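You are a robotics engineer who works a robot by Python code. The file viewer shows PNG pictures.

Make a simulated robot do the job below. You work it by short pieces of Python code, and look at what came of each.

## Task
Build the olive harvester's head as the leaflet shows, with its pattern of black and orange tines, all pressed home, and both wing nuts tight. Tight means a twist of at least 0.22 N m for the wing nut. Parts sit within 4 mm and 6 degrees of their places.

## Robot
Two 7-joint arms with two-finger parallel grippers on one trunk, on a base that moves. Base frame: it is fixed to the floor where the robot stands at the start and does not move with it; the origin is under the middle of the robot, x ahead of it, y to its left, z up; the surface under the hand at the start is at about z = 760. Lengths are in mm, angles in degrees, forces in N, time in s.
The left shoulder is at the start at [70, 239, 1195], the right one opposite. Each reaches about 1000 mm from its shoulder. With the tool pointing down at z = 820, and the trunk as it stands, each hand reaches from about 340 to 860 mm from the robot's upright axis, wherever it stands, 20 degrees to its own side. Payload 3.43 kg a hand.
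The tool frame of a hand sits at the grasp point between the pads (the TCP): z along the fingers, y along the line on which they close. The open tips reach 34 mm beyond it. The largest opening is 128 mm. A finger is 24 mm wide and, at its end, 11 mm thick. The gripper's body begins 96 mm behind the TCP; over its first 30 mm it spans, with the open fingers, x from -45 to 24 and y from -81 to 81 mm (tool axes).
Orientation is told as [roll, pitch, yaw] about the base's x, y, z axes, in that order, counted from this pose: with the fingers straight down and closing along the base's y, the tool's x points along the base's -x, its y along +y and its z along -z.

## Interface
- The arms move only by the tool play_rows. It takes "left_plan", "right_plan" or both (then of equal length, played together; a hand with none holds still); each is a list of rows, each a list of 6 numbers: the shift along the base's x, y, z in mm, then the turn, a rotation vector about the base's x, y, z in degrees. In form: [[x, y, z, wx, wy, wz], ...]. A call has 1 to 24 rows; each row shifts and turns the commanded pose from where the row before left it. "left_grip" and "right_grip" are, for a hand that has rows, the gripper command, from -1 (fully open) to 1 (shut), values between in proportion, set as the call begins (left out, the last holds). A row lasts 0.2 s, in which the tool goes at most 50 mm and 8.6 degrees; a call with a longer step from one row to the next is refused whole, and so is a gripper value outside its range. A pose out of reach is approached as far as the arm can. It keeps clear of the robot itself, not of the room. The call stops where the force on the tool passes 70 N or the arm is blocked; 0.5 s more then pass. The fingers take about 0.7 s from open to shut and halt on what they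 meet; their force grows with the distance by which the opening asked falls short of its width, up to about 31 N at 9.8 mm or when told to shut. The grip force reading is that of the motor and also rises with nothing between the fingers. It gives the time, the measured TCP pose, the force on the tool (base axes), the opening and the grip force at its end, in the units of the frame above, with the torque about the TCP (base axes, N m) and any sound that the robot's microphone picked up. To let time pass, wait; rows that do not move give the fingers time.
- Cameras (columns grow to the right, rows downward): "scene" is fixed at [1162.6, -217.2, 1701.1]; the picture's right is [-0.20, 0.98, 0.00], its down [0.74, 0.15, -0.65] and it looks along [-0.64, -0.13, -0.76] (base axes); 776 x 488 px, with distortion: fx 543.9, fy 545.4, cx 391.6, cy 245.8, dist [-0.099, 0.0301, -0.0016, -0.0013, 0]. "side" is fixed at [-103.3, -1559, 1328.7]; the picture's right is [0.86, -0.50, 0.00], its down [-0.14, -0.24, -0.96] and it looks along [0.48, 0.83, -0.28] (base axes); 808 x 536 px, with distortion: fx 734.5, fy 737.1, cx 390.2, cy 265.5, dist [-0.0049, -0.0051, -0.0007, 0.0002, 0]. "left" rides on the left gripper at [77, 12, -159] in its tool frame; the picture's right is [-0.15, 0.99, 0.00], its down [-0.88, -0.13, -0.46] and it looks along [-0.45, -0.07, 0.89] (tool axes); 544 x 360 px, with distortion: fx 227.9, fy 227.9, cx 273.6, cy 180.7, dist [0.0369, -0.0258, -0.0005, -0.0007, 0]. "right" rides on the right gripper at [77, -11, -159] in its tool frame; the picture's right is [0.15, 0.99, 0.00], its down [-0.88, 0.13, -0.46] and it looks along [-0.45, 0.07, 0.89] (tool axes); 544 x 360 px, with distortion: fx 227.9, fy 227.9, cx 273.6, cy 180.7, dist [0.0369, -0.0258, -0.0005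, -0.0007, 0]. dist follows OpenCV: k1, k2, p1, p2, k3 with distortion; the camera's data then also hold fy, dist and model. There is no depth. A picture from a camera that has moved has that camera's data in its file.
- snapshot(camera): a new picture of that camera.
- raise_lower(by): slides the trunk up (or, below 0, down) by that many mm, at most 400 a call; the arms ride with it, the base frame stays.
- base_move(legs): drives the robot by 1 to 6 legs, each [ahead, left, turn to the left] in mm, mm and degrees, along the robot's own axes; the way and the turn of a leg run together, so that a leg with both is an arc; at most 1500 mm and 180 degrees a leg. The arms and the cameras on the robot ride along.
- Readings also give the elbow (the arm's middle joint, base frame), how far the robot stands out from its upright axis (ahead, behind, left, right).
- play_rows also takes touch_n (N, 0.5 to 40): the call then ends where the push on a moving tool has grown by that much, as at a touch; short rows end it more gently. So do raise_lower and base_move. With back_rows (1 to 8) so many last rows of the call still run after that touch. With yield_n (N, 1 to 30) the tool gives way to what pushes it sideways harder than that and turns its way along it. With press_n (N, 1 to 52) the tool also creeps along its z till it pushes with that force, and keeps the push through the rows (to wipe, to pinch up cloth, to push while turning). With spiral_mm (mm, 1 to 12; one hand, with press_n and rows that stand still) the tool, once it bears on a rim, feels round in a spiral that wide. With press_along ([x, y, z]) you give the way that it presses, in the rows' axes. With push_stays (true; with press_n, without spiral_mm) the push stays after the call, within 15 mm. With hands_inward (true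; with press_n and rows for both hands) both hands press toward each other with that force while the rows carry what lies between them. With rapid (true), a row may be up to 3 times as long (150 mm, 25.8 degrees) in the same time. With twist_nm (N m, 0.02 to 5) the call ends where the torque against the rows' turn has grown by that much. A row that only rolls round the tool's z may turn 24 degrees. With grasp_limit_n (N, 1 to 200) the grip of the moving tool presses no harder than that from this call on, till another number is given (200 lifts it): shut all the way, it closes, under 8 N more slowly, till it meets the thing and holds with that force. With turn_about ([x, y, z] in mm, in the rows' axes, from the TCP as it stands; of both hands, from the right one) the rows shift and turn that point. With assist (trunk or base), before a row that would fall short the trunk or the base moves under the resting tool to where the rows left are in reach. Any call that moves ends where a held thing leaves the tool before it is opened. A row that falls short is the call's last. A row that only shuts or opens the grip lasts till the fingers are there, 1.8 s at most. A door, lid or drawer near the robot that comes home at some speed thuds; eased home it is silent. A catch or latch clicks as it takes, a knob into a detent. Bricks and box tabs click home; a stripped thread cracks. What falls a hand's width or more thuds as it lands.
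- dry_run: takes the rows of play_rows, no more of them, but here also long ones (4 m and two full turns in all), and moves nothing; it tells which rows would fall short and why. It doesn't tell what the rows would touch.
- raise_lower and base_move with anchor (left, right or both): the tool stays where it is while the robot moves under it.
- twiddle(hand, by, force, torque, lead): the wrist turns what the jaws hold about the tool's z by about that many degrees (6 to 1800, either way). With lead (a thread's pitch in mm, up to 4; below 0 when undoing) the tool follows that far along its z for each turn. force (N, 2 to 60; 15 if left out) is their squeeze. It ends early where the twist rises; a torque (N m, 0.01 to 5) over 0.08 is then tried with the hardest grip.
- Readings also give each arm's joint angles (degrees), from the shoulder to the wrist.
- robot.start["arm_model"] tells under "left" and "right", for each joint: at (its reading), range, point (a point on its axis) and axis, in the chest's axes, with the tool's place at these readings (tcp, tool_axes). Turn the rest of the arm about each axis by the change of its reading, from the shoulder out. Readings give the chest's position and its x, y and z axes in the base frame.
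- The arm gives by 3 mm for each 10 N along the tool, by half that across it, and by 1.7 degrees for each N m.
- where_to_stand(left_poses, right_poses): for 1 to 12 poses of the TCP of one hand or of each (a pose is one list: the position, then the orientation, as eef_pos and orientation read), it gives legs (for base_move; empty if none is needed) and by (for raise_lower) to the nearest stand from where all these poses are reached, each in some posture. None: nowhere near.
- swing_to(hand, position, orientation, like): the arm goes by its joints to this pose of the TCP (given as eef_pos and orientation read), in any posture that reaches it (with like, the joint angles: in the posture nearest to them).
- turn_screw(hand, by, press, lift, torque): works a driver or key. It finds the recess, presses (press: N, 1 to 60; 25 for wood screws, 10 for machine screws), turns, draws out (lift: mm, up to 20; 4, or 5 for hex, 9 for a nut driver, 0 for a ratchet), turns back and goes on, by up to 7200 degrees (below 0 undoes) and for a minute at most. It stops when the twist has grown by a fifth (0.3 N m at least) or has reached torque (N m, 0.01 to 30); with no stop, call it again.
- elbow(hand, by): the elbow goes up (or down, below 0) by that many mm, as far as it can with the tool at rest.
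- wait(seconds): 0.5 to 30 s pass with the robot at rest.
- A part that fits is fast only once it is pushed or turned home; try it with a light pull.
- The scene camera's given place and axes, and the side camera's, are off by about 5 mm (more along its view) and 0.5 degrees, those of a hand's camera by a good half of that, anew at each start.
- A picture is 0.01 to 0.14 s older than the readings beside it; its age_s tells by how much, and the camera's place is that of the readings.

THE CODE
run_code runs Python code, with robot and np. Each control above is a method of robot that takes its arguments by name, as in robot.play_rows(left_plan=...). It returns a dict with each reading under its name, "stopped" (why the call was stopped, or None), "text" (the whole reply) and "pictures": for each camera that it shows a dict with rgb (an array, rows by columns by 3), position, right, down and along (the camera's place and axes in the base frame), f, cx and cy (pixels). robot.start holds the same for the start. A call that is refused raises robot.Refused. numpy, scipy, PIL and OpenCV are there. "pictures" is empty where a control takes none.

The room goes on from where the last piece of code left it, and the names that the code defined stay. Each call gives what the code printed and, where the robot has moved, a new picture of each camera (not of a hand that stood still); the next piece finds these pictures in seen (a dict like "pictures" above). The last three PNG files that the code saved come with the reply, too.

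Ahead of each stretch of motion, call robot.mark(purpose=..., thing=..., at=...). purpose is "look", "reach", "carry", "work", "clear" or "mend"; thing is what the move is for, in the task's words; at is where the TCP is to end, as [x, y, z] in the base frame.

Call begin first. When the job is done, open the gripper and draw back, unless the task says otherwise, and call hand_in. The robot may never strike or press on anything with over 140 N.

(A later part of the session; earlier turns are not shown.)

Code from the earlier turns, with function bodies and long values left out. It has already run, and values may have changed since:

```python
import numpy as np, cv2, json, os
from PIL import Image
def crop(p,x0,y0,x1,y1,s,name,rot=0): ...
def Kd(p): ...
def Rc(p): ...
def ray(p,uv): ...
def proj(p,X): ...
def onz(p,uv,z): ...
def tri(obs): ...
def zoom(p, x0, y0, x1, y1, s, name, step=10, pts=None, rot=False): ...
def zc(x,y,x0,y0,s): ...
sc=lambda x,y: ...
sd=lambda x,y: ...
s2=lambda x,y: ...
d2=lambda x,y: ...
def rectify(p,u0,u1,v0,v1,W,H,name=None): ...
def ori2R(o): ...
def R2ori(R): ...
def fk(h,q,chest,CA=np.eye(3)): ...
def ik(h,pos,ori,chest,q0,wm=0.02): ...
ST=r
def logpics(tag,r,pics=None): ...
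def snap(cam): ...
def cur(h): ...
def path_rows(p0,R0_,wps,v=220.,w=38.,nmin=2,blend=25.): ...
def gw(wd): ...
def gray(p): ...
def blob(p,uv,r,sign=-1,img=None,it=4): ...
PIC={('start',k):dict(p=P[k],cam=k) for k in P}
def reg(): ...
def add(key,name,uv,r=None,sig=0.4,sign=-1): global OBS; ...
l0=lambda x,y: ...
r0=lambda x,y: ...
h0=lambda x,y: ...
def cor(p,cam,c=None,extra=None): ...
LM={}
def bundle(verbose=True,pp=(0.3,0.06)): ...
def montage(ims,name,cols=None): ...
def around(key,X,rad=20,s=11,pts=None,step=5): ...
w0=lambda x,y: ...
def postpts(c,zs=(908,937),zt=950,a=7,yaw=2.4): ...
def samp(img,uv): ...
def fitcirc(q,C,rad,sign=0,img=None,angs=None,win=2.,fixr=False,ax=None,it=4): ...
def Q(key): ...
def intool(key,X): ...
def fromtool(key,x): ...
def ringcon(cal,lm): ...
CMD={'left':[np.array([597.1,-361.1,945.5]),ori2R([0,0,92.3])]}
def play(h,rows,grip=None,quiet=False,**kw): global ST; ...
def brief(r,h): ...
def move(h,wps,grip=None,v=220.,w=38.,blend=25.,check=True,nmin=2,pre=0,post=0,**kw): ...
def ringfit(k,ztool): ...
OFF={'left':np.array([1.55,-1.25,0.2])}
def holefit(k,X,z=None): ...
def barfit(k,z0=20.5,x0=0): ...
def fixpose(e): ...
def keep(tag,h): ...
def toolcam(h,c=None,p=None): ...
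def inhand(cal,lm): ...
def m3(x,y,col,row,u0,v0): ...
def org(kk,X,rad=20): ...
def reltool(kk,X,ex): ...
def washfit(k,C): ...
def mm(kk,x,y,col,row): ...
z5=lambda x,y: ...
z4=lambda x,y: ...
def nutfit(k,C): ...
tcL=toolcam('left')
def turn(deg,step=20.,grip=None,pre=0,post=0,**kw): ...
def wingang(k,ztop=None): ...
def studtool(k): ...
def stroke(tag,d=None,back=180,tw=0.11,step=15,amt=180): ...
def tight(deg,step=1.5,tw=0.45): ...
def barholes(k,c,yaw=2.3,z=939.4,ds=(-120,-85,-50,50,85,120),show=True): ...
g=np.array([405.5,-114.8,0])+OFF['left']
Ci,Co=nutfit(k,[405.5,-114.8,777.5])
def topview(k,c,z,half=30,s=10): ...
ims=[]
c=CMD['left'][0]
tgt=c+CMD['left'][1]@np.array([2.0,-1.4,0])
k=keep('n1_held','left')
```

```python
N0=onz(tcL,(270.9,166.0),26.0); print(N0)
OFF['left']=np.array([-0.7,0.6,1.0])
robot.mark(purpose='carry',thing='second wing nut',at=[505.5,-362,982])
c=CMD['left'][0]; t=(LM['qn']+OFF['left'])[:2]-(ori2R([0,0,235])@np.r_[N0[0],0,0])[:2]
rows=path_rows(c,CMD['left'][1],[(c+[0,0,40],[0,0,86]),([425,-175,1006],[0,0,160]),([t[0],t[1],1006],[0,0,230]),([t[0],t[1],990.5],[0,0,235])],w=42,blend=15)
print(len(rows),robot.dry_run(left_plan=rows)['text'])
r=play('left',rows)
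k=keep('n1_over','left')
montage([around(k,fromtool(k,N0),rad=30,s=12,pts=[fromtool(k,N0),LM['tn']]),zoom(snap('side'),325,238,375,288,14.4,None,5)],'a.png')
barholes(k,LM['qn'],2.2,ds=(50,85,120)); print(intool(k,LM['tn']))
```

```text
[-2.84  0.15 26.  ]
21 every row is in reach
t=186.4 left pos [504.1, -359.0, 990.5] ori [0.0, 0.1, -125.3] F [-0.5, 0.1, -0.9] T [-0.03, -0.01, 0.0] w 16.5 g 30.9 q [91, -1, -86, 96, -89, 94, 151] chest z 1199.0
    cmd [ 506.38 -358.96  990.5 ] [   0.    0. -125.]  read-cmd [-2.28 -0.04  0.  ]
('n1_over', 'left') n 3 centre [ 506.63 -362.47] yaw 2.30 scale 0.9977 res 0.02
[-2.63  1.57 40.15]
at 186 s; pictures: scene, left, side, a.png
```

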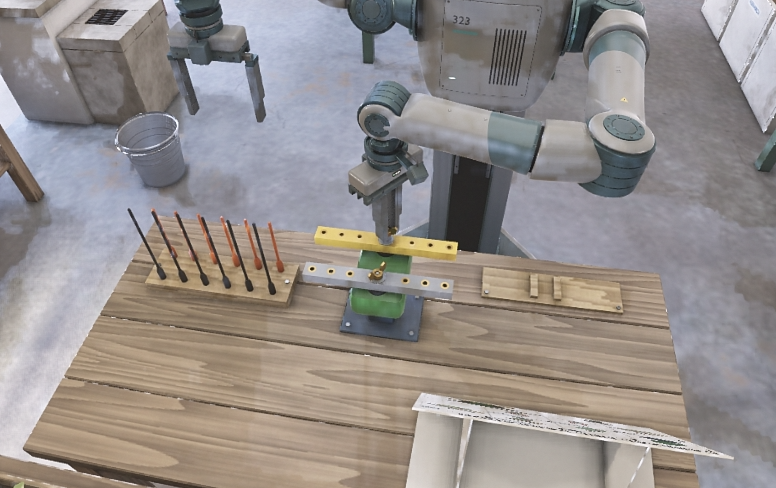

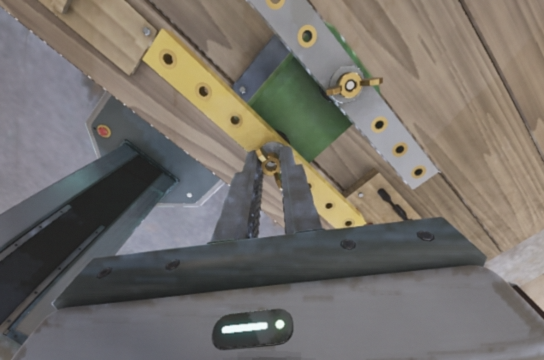

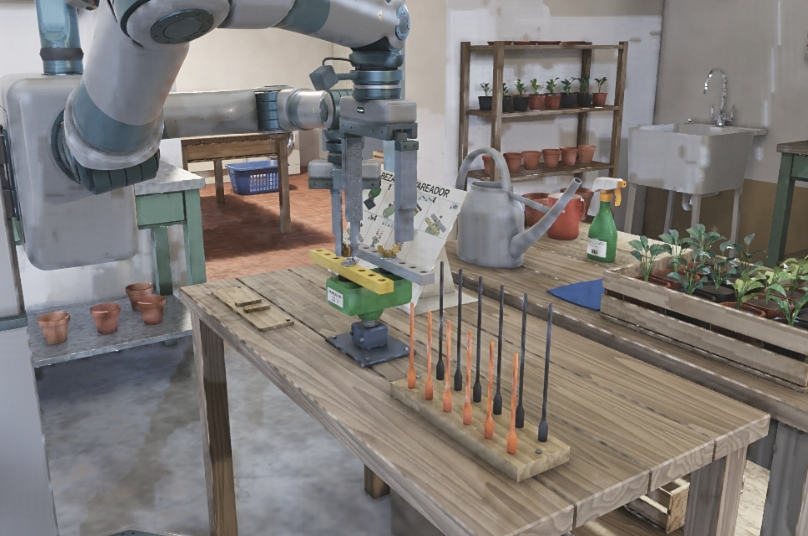

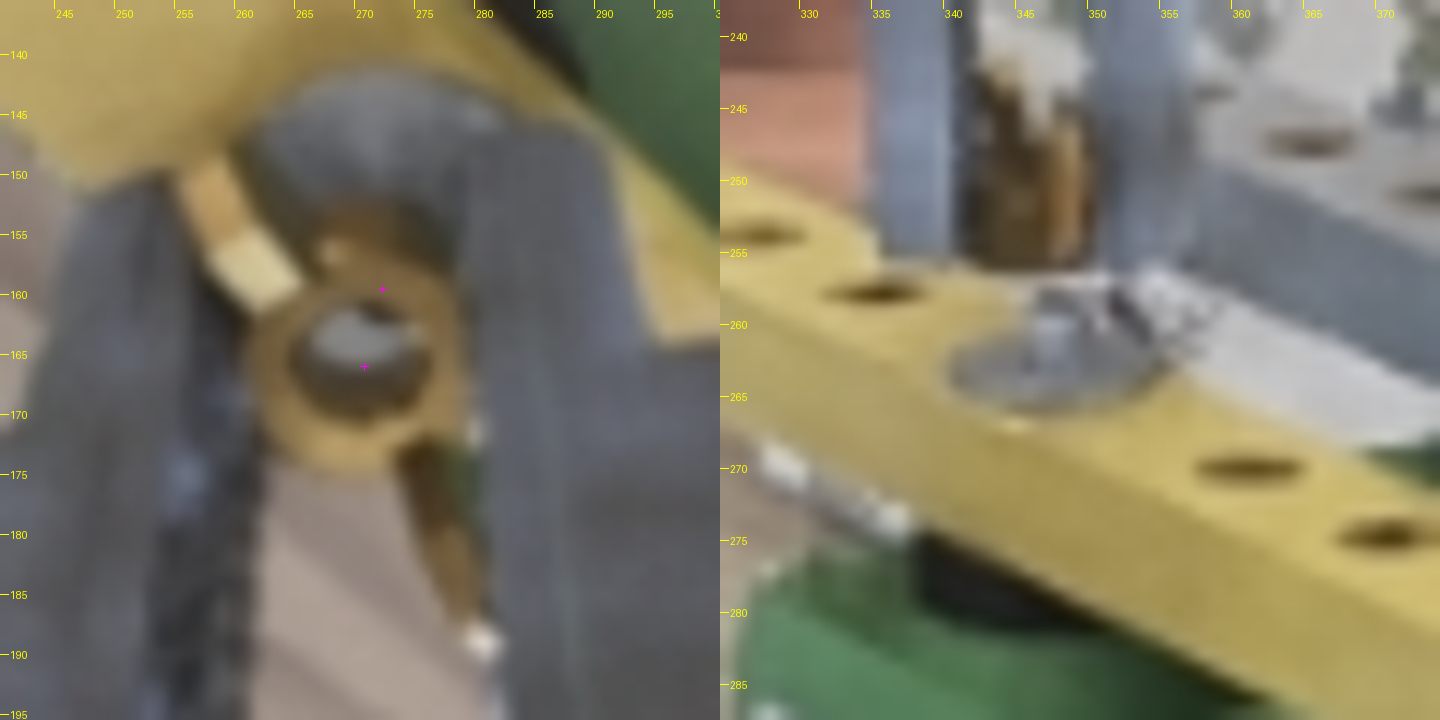

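```python
r=play('left',[[1.3,-0.7,-0.7,0,0,0],[1.1,-0.6,-0.8,0,0,0]])
k=keep('n1_over2','left')
montage([around(k,fromtool(k,N0),rad=30,s=12,pts=[fromtool(k,N0),fromtool(k,[N0[0],N0[1],PIC[k]['pos'][2]-950])]),zoom(snap('side'),325,238,375,288,14.4,None,5)],'a.png')
s,_,_=barholes(k,LM['qn'],2.2,ds=(50,85,120)); print(intool(k,[*s[0],950]))
```

```text
t=187.1 left pos [507.5, -360.4, 989.2] ori [0.0, 0.1, -125.4] F [-0.4, -0.4, -0.6] T [0.03, 0.01, -0.02] w 16.5 g 31.2 q [91, -1, -86, 96, -89, 94, 151] chest z 1198.9
    cmd [ 508.78 -360.26  989.  ] [   0.    0. -125.]  read-cmd [-1.28 -0.14  0.2 ]
('n1_over2', 'left') n 3 centre [ 506.7  -362.71] yaw 2.12 scale 0.9977 res 0.03
[-2.98 -0.11 38.57]
at 187 s; pictures: scene, side, a.png
```

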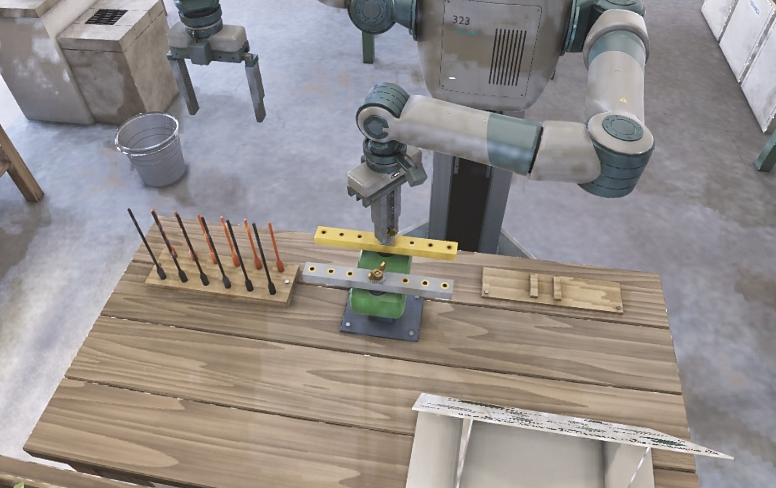

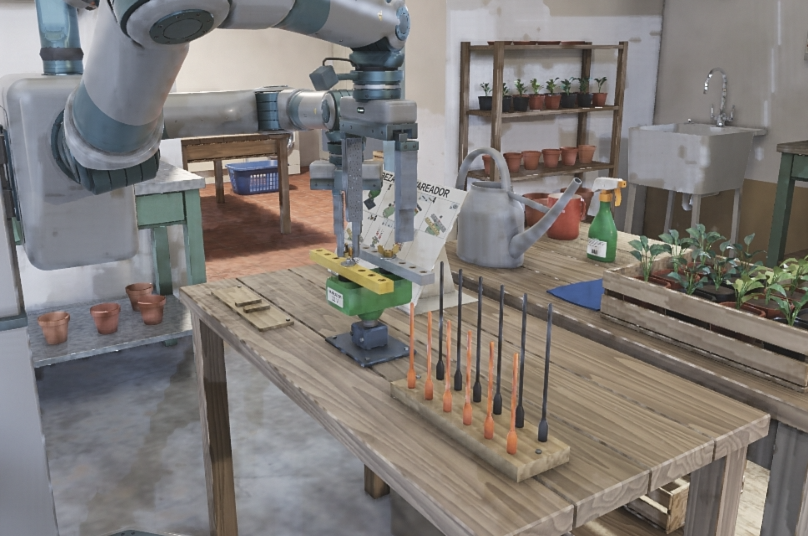

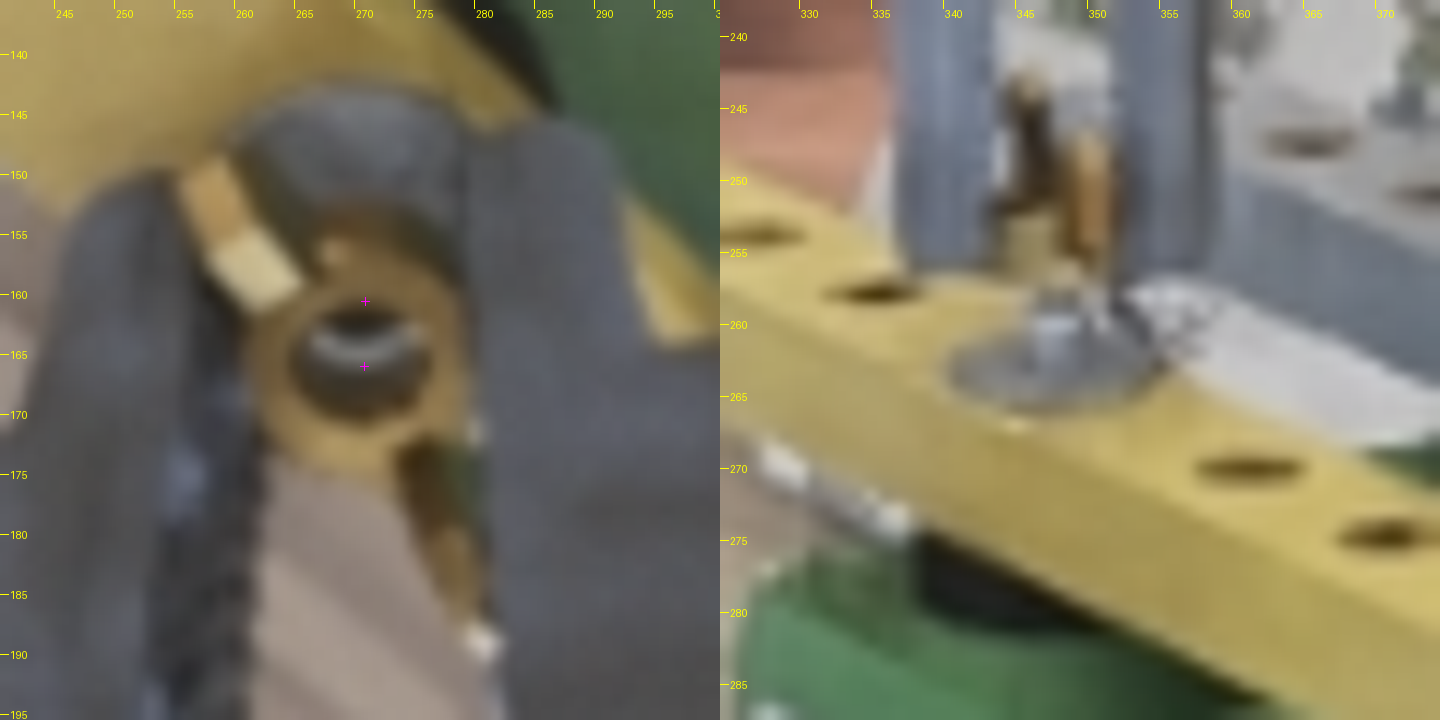

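```python
r=play('left',[[0,0,-1.6,0,0,0]]*7,touch_n=3)
k=keep('n1_touch','left'); im1=around(k,fromtool(k,N0),rad=30,s=12)
if ST['left_eef_pos'][2]<984:
    robot.mark(purpose='work',thing='second wing nut',at=[505.5,-362,978])
    ta=(CMD['left'][1]@np.array([N0[0],0,0])).tolist()
    try:
        r=turn(-300,20,press_n=4,twist_nm=0.15,turn_about=ta)
    except robot.Refused as e:
        print('refused',e)
        r=turn(-204,8.5,press_n=4,twist_nm=0.15,turn_about=ta)
    k=keep('n1_t1','left'); print(studtool(k),wingang(k))
montage([im1,around(k,fromtool(k,N0),rad=30,s=12)],'a.png')
```

```text
t=188.5 left pos [508.8, -360.3, 984.9] ori [-0.1, 0.1, -125.3] F [-2.8, -0.3, -0.9] T [-0.01, 0.04, 0.02] w 16.5 g 30.3 q [90, -1, -86, 95, -90, 93, 151] chest z 1198.9 STOPPED: stopped in row 4 (left hand): the force on the tool changed by as much as was asked; the commanded pose now lies on the row's line, as far along as the tool got
    cmd [ 508.78 -360.26  984.9 ] [   0.    0. -125.]  read-cmd [ 0.02 -0.04  0.  ]
at 189 s; pictures: scene, left, side, a.png
```

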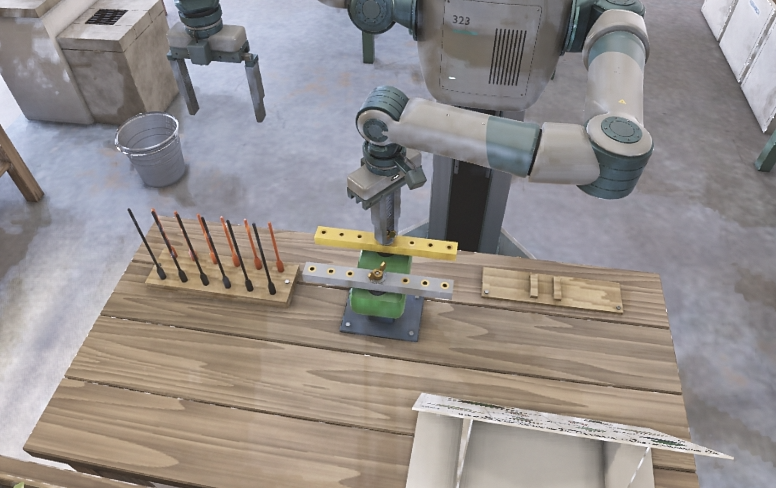

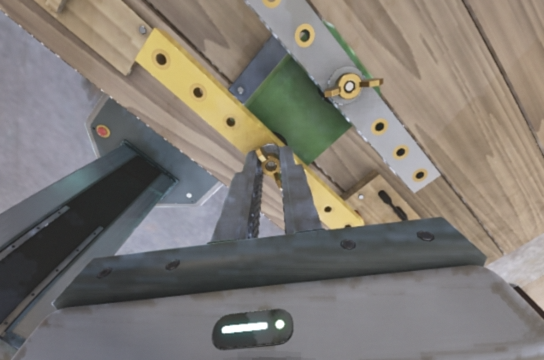

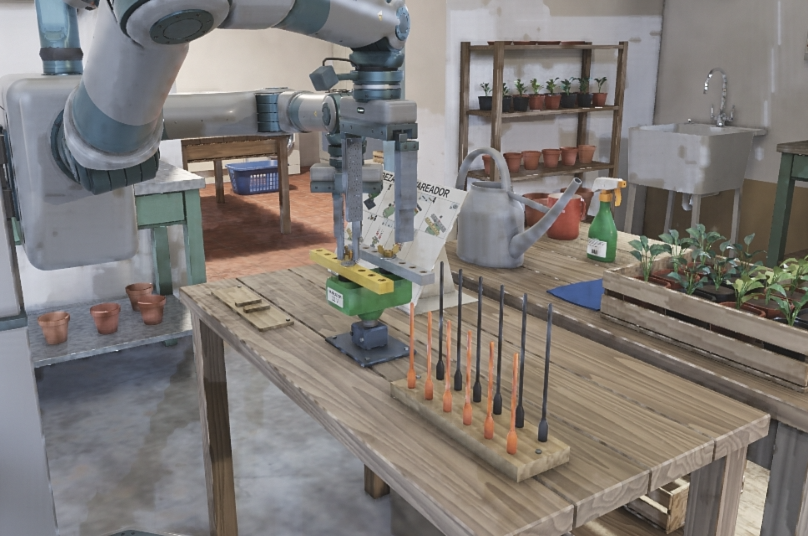

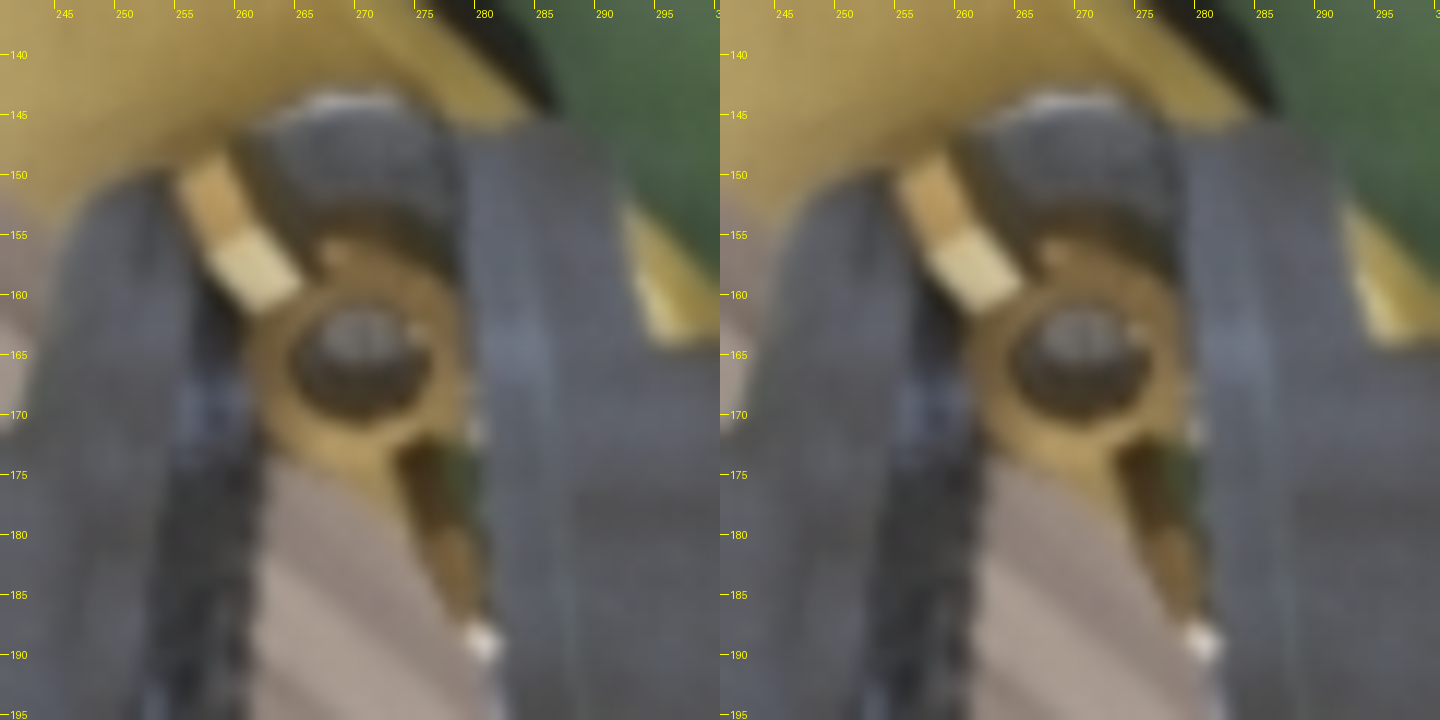

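```python
r=play('left',[[-1.0,0.2,-0.5,0,0,0]]+[[0,0,-1.3,0,0,0]]*5,touch_n=4.5)
k=keep('n1_touch2','left'); im1=around(k,fromtool(k,N0),rad=30,s=12)
if ST['left_eef_pos'][2]<983.3:
    robot.mark(purpose='work',thing='second wing nut',at=[505.5,-362,978])
    ta=(CMD['left'][1]@np.array([N0[0],0,0])).tolist()
    try:
        r=turn(-300,20,press_n=4,twist_nm=0.15,turn_about=ta)
    except robot.Refused as e:
        print('refused',e)
        r=turn(-204,8.5,press_n=4,twist_nm=0.15,turn_about=ta)
    k=keep('n1_t1','left'); print(studtool(k),wingang(k))
montage([im1,around(k,fromtool(k,N0),rad=30,s=12)],'a.png')
```

```text
t=190.4 left pos [507.3, -360.5, 982.3] ori [0.0, 0.2, -125.3] F [0.1, 1.8, -0.1] T [0.0, -0.02, 0.0] w 16.5 g 31.5 q [90, -1, -87, 96, -90, 93, 151] chest z 1198.9 STOPPED: stopped in row 6 (left hand): the force on the tool changed by as much as was asked; the commanded pose now lies on the row's line, as far along as the tool got
    cmd [ 507.78 -360.06  982.3 ] [   0.    0. -125.]  read-cmd [-0.48 -0.44  0.  ]
t=194.7 left pos [504.3, -359.0, 981.2] ori [0.1, 0.3, -65.0] F [0.8, 2.3, 2.4] T [0.02, -0.02, 0.07] w 16.5 g 31.5 q [90, -1, -87, 96, -90, 93, -148] chest z 1198.9
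(array([-2.82, -0.12, 31.14]), array([270.63, 163.77])) 16.617383102696806
at 195 s; pictures: scene, left, side, a.png
```

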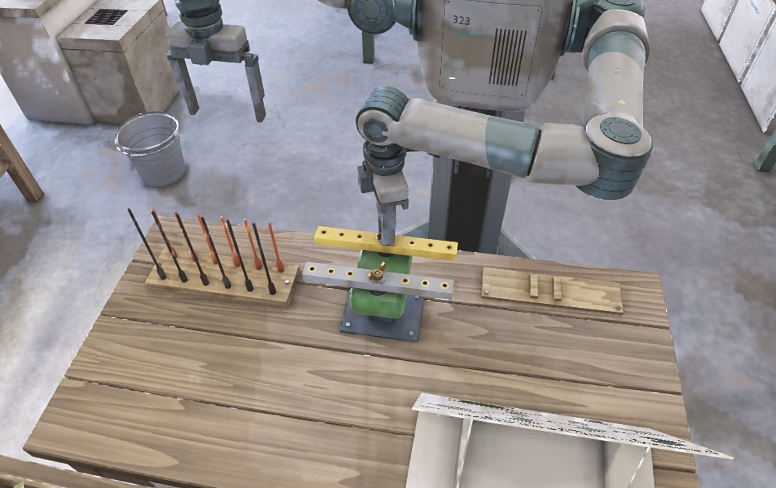

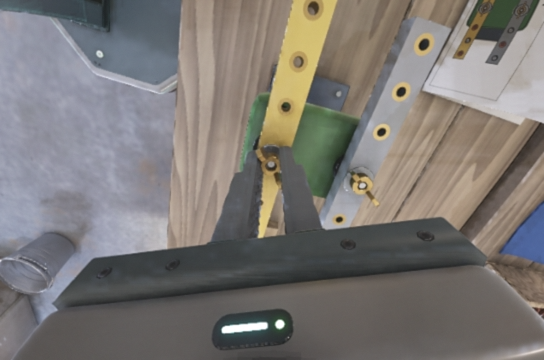

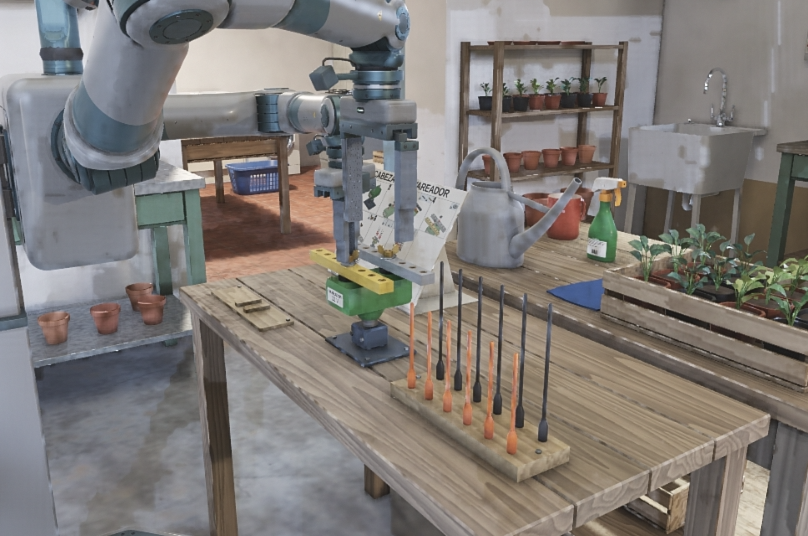

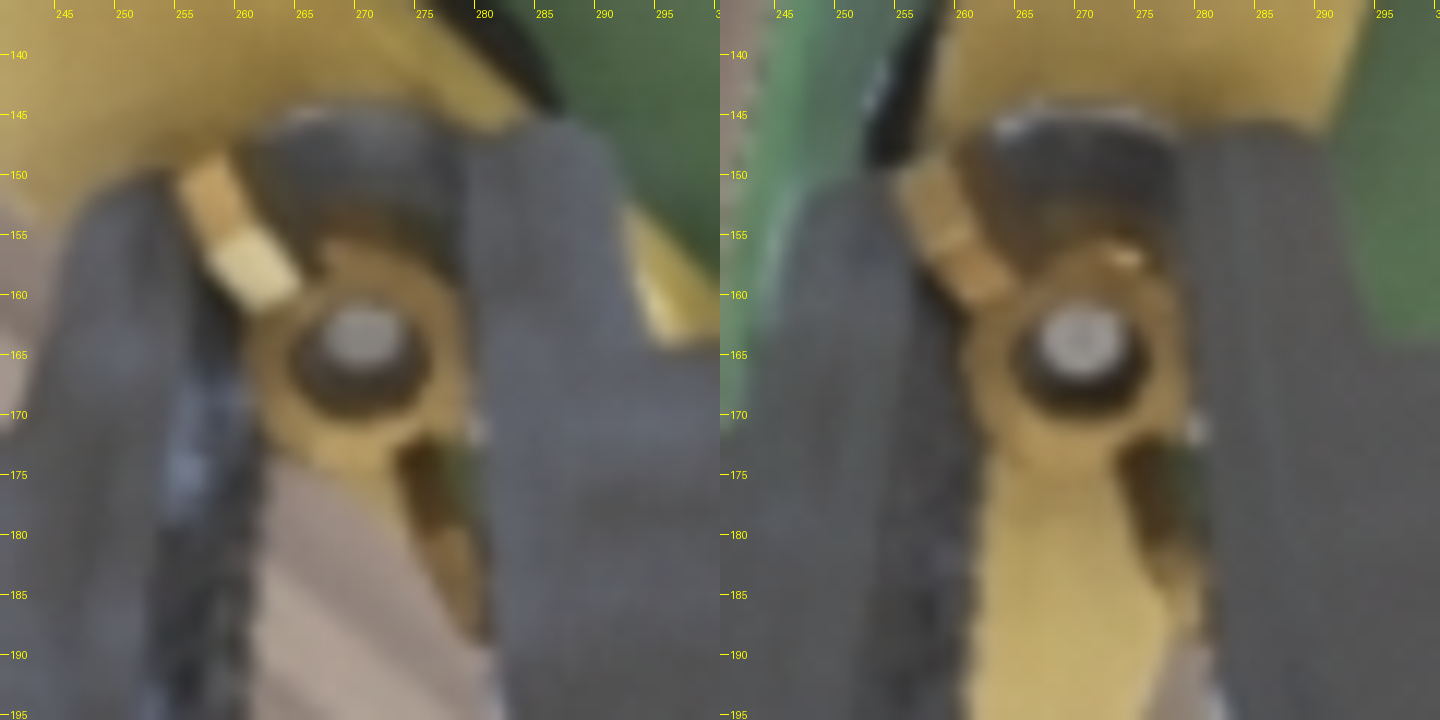

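```python
CMD['left'][0]=np.array([504.95,-359.8,980.6])
def stroke(tag,d=None,back=180,tw=0.13,step=22.5,amt=180):
    n=int(np.ceil(back/22.5)); rows=[[0.]*6]+([[*d,0,0,0]] if d is not None else [])+[[0,0,0,0,0,back/n]]*n
    play('left',rows,grip=gw(54),quiet=True)
    k2=keep(tag+'o','left'); s2,_=studtool(k2); print('  open: stud in tool',s2,'wing %.0f'%wingang(k2),ST['left_eef_pos'])
    if np.linalg.norm(s2[:2])>3.5 or ST['left_eef_pos'][2]<977.3: raise ValueError('off centre')
    play('left',[[0]*6],grip=1,quiet=True)
    print('  closed at',ST['left_gripper_width'],ST['left_contact_force'],ST['left_torque'])
    r=turn(-amt,step,twist_nm=tw)
    k=keep(tag,'left'); print('  wing %.0f'%wingang(k),'stud',studtool(k)[0]); return r,k
r,k=stroke('n1_t2',np.array([1.25,-2.1,0.3]))
if not r['stopped'] and np.linalg.norm(r['left_contact_force'])<6: r,k=stroke('n1_t3')
montage([around(k,fromtool(k,N0),rad=30,s=12)],'a.png')
```

```text
open: stud in tool [-1.83 -0.52 29.55] wing 21 [505.9, -364.4, 979.2]
  closed at 16.9 [1.7, 0.6, 0.2] [0.02, -0.06, 0.01]
t=200.4 left pos [506.2, -360.2, 979.3] ori [-0.1, 0.5, -65.2] F [-4.0, 5.3, 0.2] T [0.22, -0.02, 0.01] w 16.9 g 31.2 q [90, -1, -87, 95, -90, 93, -149] chest z 1198.2
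  wing 17 stud [-1.92  0.02 29.42]
at 200 s; pictures: scene, side, a.png
```

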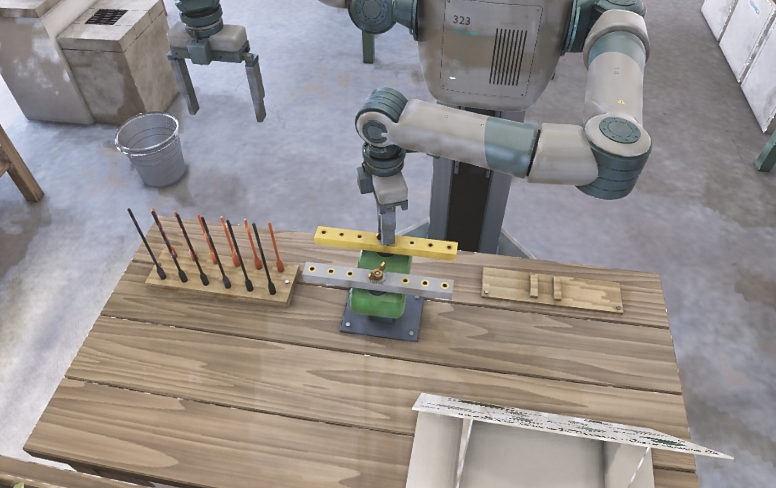

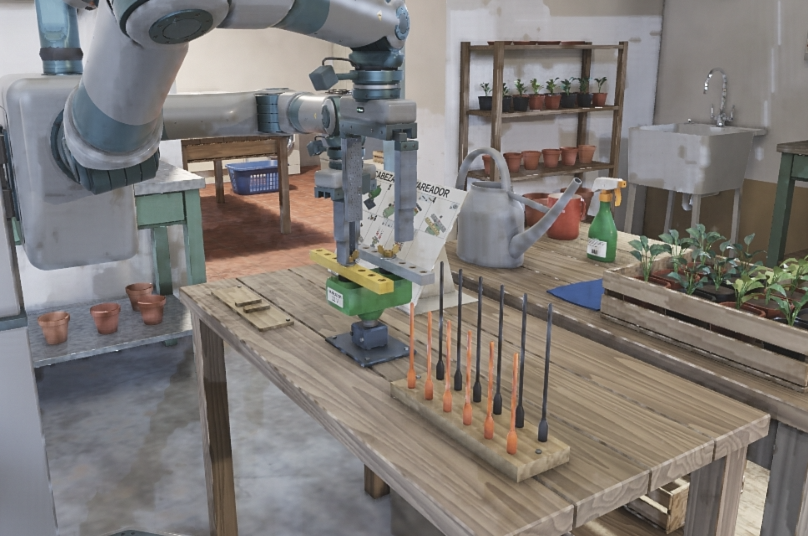

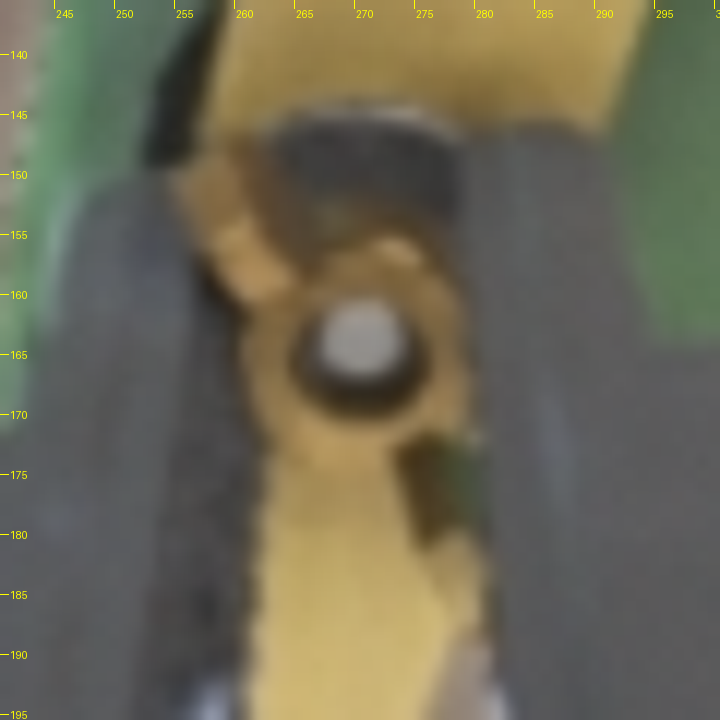

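```python
r,k=stroke('n1_t3',np.array([-0.5,1.0,0.4]))
i=4
while i<=6 and not r['stopped'] and np.linalg.norm(r['left_contact_force'])<7.5:
    r,k=stroke('n1_t%d'%i); i+=1
montage([around(k,fromtool(k,N0),rad=30,s=12)],'a.png')
```

```text
open: stud in tool [-0.83 -0.75 30.59] wing 19 [504.8, -363.2, 981.4]
  closed at 16.8 [2.5, 0.8, 0.2] [-0.04, 0.02, -0.03]
t=207.8 left pos [506.9, -362.9, 979.3] ori [-0.1, -0.2, -64.8] F [3.3, -3.4, 0.1] T [0.0, -0.01, 0.06] w 16.8 g 30.9 q [90, -1, -87, 96, -90, 92, -148] chest z 1197.1
  wing 16 stud [-0.37  0.04 29.92]
  open: stud in tool [-0.42 -0.45 30.8 ] wing 19 [504.7, -361.9, 980.9]
  closed at 16.7 [0.6, 1.1, 0.9] [0.04, -0.06, -0.01]
t=213.6 left pos [507.2, -362.1, 980.3] ori [-0.2, -0.1, -65.1] F [0.9, -2.9, 0.3] T [-0.05, -0.06, 0.03] w 17.0 g 31.5 q [90, -1, -87, 96, -89, 92, -149] chest z 1197.5
  wing 16 stud [-0.41  0.02 29.95]
  open: stud in tool [-0.08 -1.07 30.98] wing 18 [502.9, -361.4, 981.2]
  closed at 16.6 [3.0, 0.7, 0.2] [0.06, 0.02, 0.01]
t=219.2 left pos [506.8, -363.1, 981.4] ori [0.0, -0.2, -65.0] F [2.8, -2.1, -0.4] T [-0.03, -0.01, 0.03] w 16.6 g 31.0 q [90, -1, -87, 96, -90, 92, -148] chest z 1197.5
  wing 16 stud [-0.42 -0.01 31.  ]
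  open: stud in tool [-1.04  0.38 30.53] wing 18 [506.1, -362.4, 980.4]
  closed at 16.8 [1.1, -1.0, 0.8] [0.03, -0.06, -0.01]
t=224.7 left pos [506.4, -362.6, 979.2] ori [-0.1, -0.1, -65.1] F [3.4, 0.5, -0.2] T [-0.03, -0.06, 0.02] w 16.8 g 31.3 q [90, -1, -88, 96, -90, 92, -148] chest z 1203.5
  wing 17 stud [-0.97  0.07 30.4 ]
at 225 s; pictures: scene, side, a.png
```

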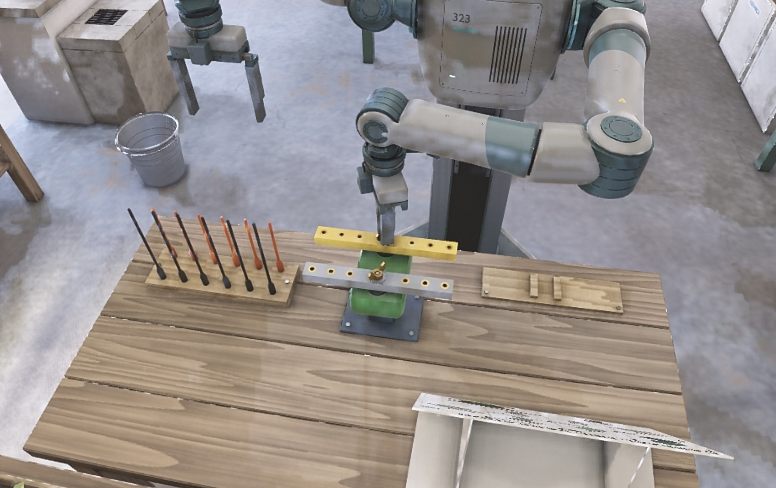

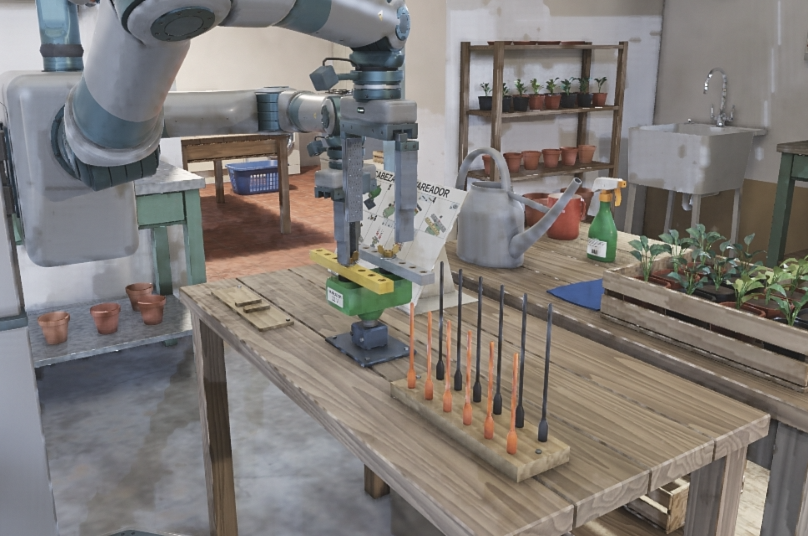

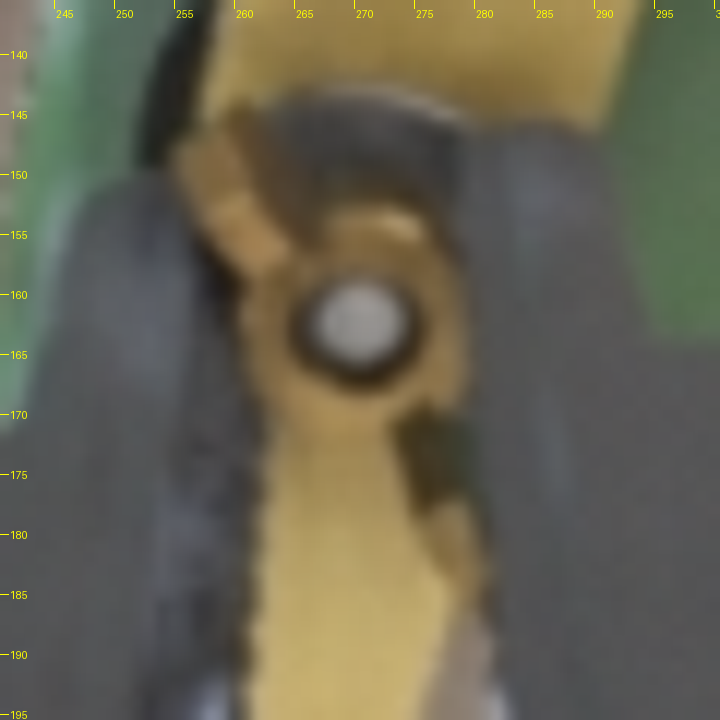

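```python
r,k=stroke('n1_t7',None,180,0.2,13)
barholes(k,LM['qn'],1.5,ds=(50,85,120));
```

```text
open: stud in tool [ 0.59  0.23 29.98] wing 20 [505.5, -360.8, 980.0]
  closed at 16.8 [1.6, 1.1, -0.3] [-0.04, 0.1, 0.04]
t=231.7 left pos [506.2, -363.3, 979.1] ori [-0.1, -0.1, -65.1] F [4.5, -3.8, 0.5] T [-0.19, -0.07, 0.1] w 16.8 g 30.9 q [90, -1, -88, 96, -90, 92, -148] chest z 1202.6
  wing 16 stud [ 0.04  0.05 29.74]
('n1_t7', 'left') n 2 centre [ 506.07 -361.83] yaw 1.76 scale 0.9992 res 0.0
at 232 s; pictures: scene, side
```

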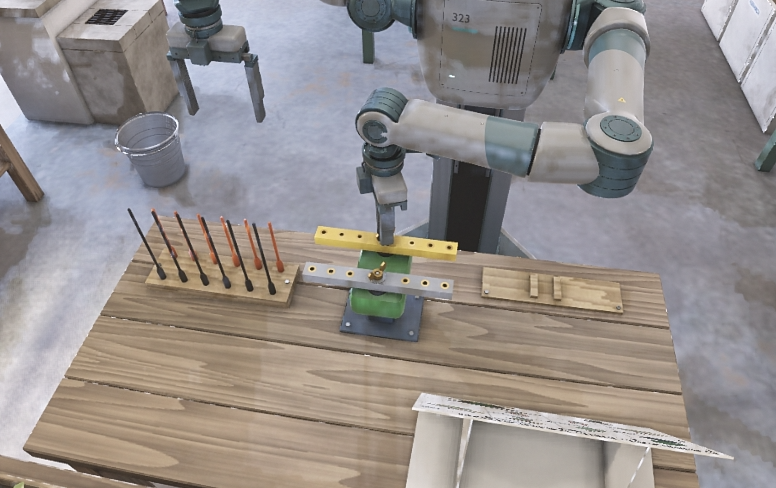

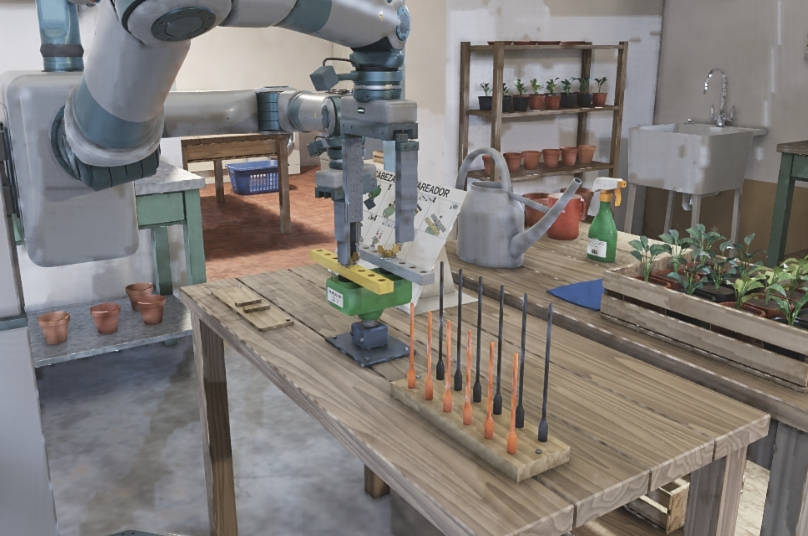

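```python
r,k=stroke('n1_t8',np.array([0.4,-0.5,0]),180,0.36,8,amt=112)
tot=1380+112
while not r['stopped'] and r['left_torque'][2]<0.33 and r['left_joint angles'][6]>-150:
    r=turn(-16,3.2,twist_nm=max(0.08,0.42-r['left_torque'][2])); tot+=16; print(tot)
k=keep('n1_tight','left'); print(wingang(k))
```

```text
open: stud in tool [-1.08  0.52 31.12] wing 20 [506.0, -362.7, 982.1]
  closed at 16.9 [0.0, -1.0, 0.9] [-0.08, -0.04, -0.03]
t=240.0 left pos [505.5, -363.1, 981.5] ori [0.1, -0.1, 3.7] F [0.2, 1.4, -0.2] T [0.03, -0.04, 0.22] w 16.8 g 30.9 q [90, -1, -88, 96, -90, 92, -80] chest z 1202.8
  wing 20 stud [-1.24 -0.02 30.27]
t=241.6 left pos [505.7, -362.9, 981.4] ori [0.0, 0.3, -12.5] F [-1.1, 1.0, -0.8] T [0.15, -0.01, 0.23] w 16.9 g 31.4 q [90, -1, -88, 96, -90, 92, -96] chest z 1202.8
1508
t=243.0 left pos [505.8, -362.8, 981.4] ori [-0.1, 0.5, -28.2] F [0.1, 0.7, -0.1] T [-0.02, 0.0, 0.32] w 16.9 g 31.1 q [90, -1, -88, 96, -89, 92, -112] chest z 1202.8
1524
t=245.6 left pos [506.0, -361.3, 980.1] ori [0.0, 0.6, -44.3] F [1.2, 2.0, 1.4] T [0.02, -0.02, 0.05] w 16.8 g 31.4 q [90, -1, -88, 95, -89, 92, -128] chest z 1202.8 STOPPED: stopped in row 5 (left hand): the torque grew by the amount asked; the commanded pose is now the measured one
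1540
21.10916611898476
at 246 s; pictures: scene, left, side
```

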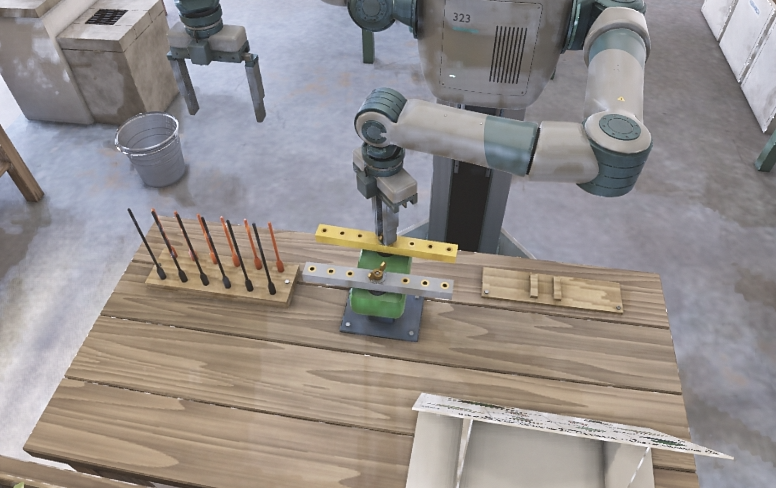

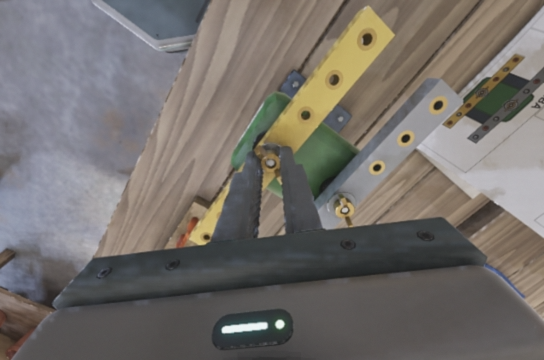

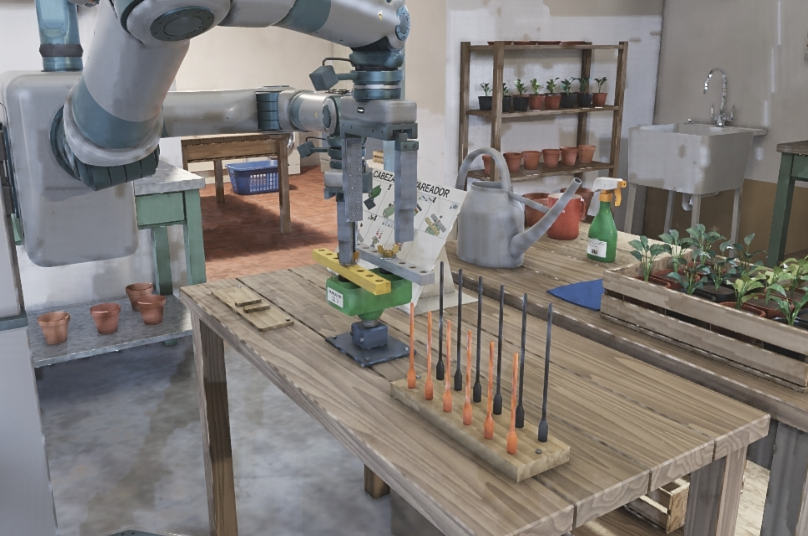

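```python
CMD['left']=[np.array([506.0,-361.5,980.1]),ori2R([0,0.5,-44.3])]
r=turn(-14,2,twist_nm=0.46)
k=keep('n1_tight2','left'); print(wingang(k)); barholes(k,LM['qn'],0.2,ds=(50,85,120));
```

```text
t=247.4 left pos [506.1, -361.4, 980.1] ori [0.0, 0.6, -49.1] F [0.4, 0.0, -0.6] T [0.02, 0.0, 0.14] w 17.2 g 31.0 q [90, -1, -88, 95, -89, 92, -133] chest z 1202.8 STOPPED: stopped in row 4 (left hand): the torque grew by the amount asked; the commanded pose is now the measured one
-1.9860845421763504
('n1_tight2', 'left') n 3 centre [ 505.95 -362.03] yaw -0.15 scale 0.9972 res 0.03
at 247 s; pictures: scene, left, side
```

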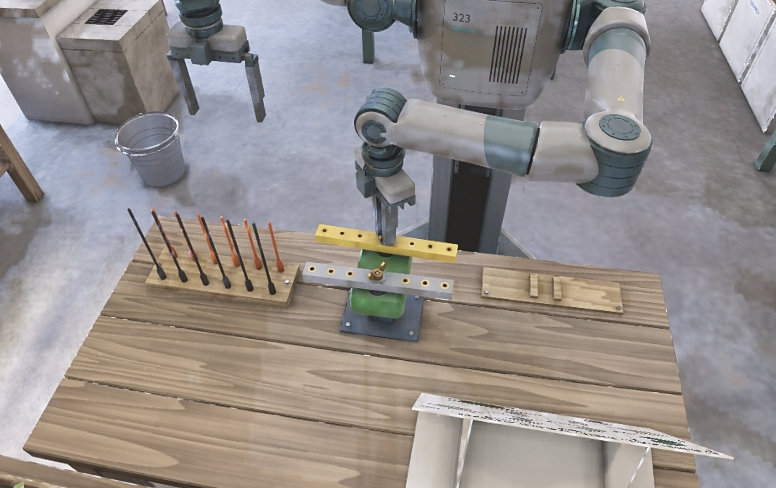

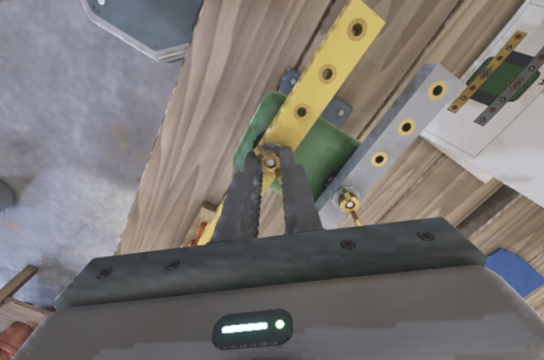

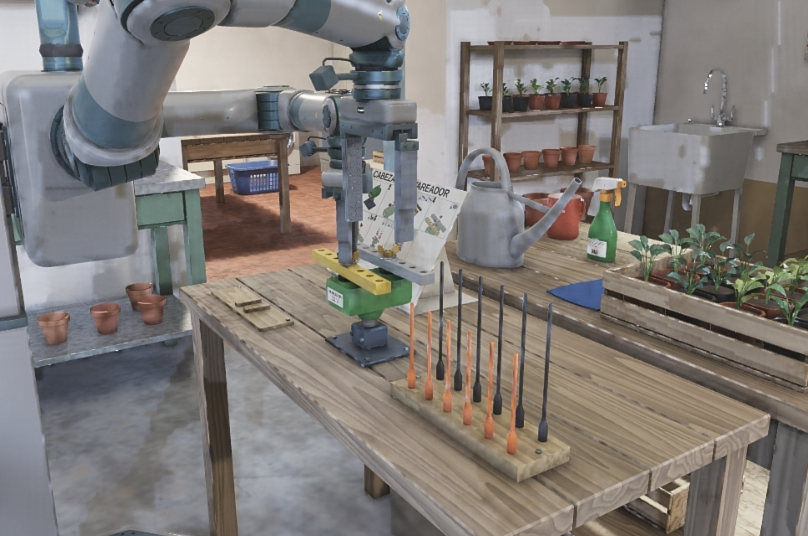

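```python
OFF['left']=np.array([-0.5,0.,0.5])
CMD['left']=[np.array([506.1,-361.4,980.1]),ori2R([0,0.6,-49.1])]
robot.mark(purpose='clear',thing='second wing nut',at=[506,-361,1008])
play('left',[[0]*6],grip=gw(52))
g=LM['qn']+105*np.array([-np.sin(np.radians(2.3)),np.cos(np.radians(2.3)),0])+OFF['left']
robot.mark(purpose='mend',thing='yellow bar (turned in its play by the tightening)',at=[g[0],g[1],961])
r=move('left',[([506.1,-361.4,1008],[0,0,-45]),([g[0],g[1],1008],[0,0,88]),([g[0],g[1],961],[0,0,92.3])],v=160,w=42,blend=12)
k=keep('ysq_open','left'); s,_,_=barholes(k,LM['qn'],0.0,ds=(50,85,120)); s2,_,_=barholes(k,LM['qf'],2.3,ds=(50,85,120))
print(intool(k,[*s[0],939.4]),PIC[k]['ori'])
```

```text
t=248.3 left pos [506.7, -362.9, 980.3] ori [0.0, 0.6, -49.1] F [-0.7, -0.3, 0.6] T [0.0, 0.02, -0.01] w 52.3 g 0.0 q [90, -1, -88, 95, -89, 92, -133] chest z 1202.8 {'left_mean force': [0.43, 0.26, 0.02]}
    cmd [ 506.1 -361.4  980.1] [  0.    0.6 -49.1]  read-cmd [ 0.6 -1.5  0.2]
t=253.0 left pos [498.8, -257.8, 961.7] ori [0.0, -0.4, 92.3] F [0.1, 0.1, -0.5] T [-0.02, 0.0, 0.0] w 52.3 g 0.1 q [92, 13, -92, 110, -89, 89, 9] chest z 1193.3
    cmd [ 500.74 -256.97  961.  ] [ 0.   0.  92.3]  read-cmd [-1.94 -0.83  0.7 ]
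('ysq_open', 'left') n 3 centre [ 505.45 -361.4 ] yaw -0.24 scale 0.9929 res 0.06
('ysq_open', 'left') n 3 centre [ 595.09 -357.73] yaw 2.22 scale 0.9936 res 0.04
[104.08  -1.07  21.25] [ 0.   -0.41 92.27]
at 253 s; pictures: scene, left, side
```

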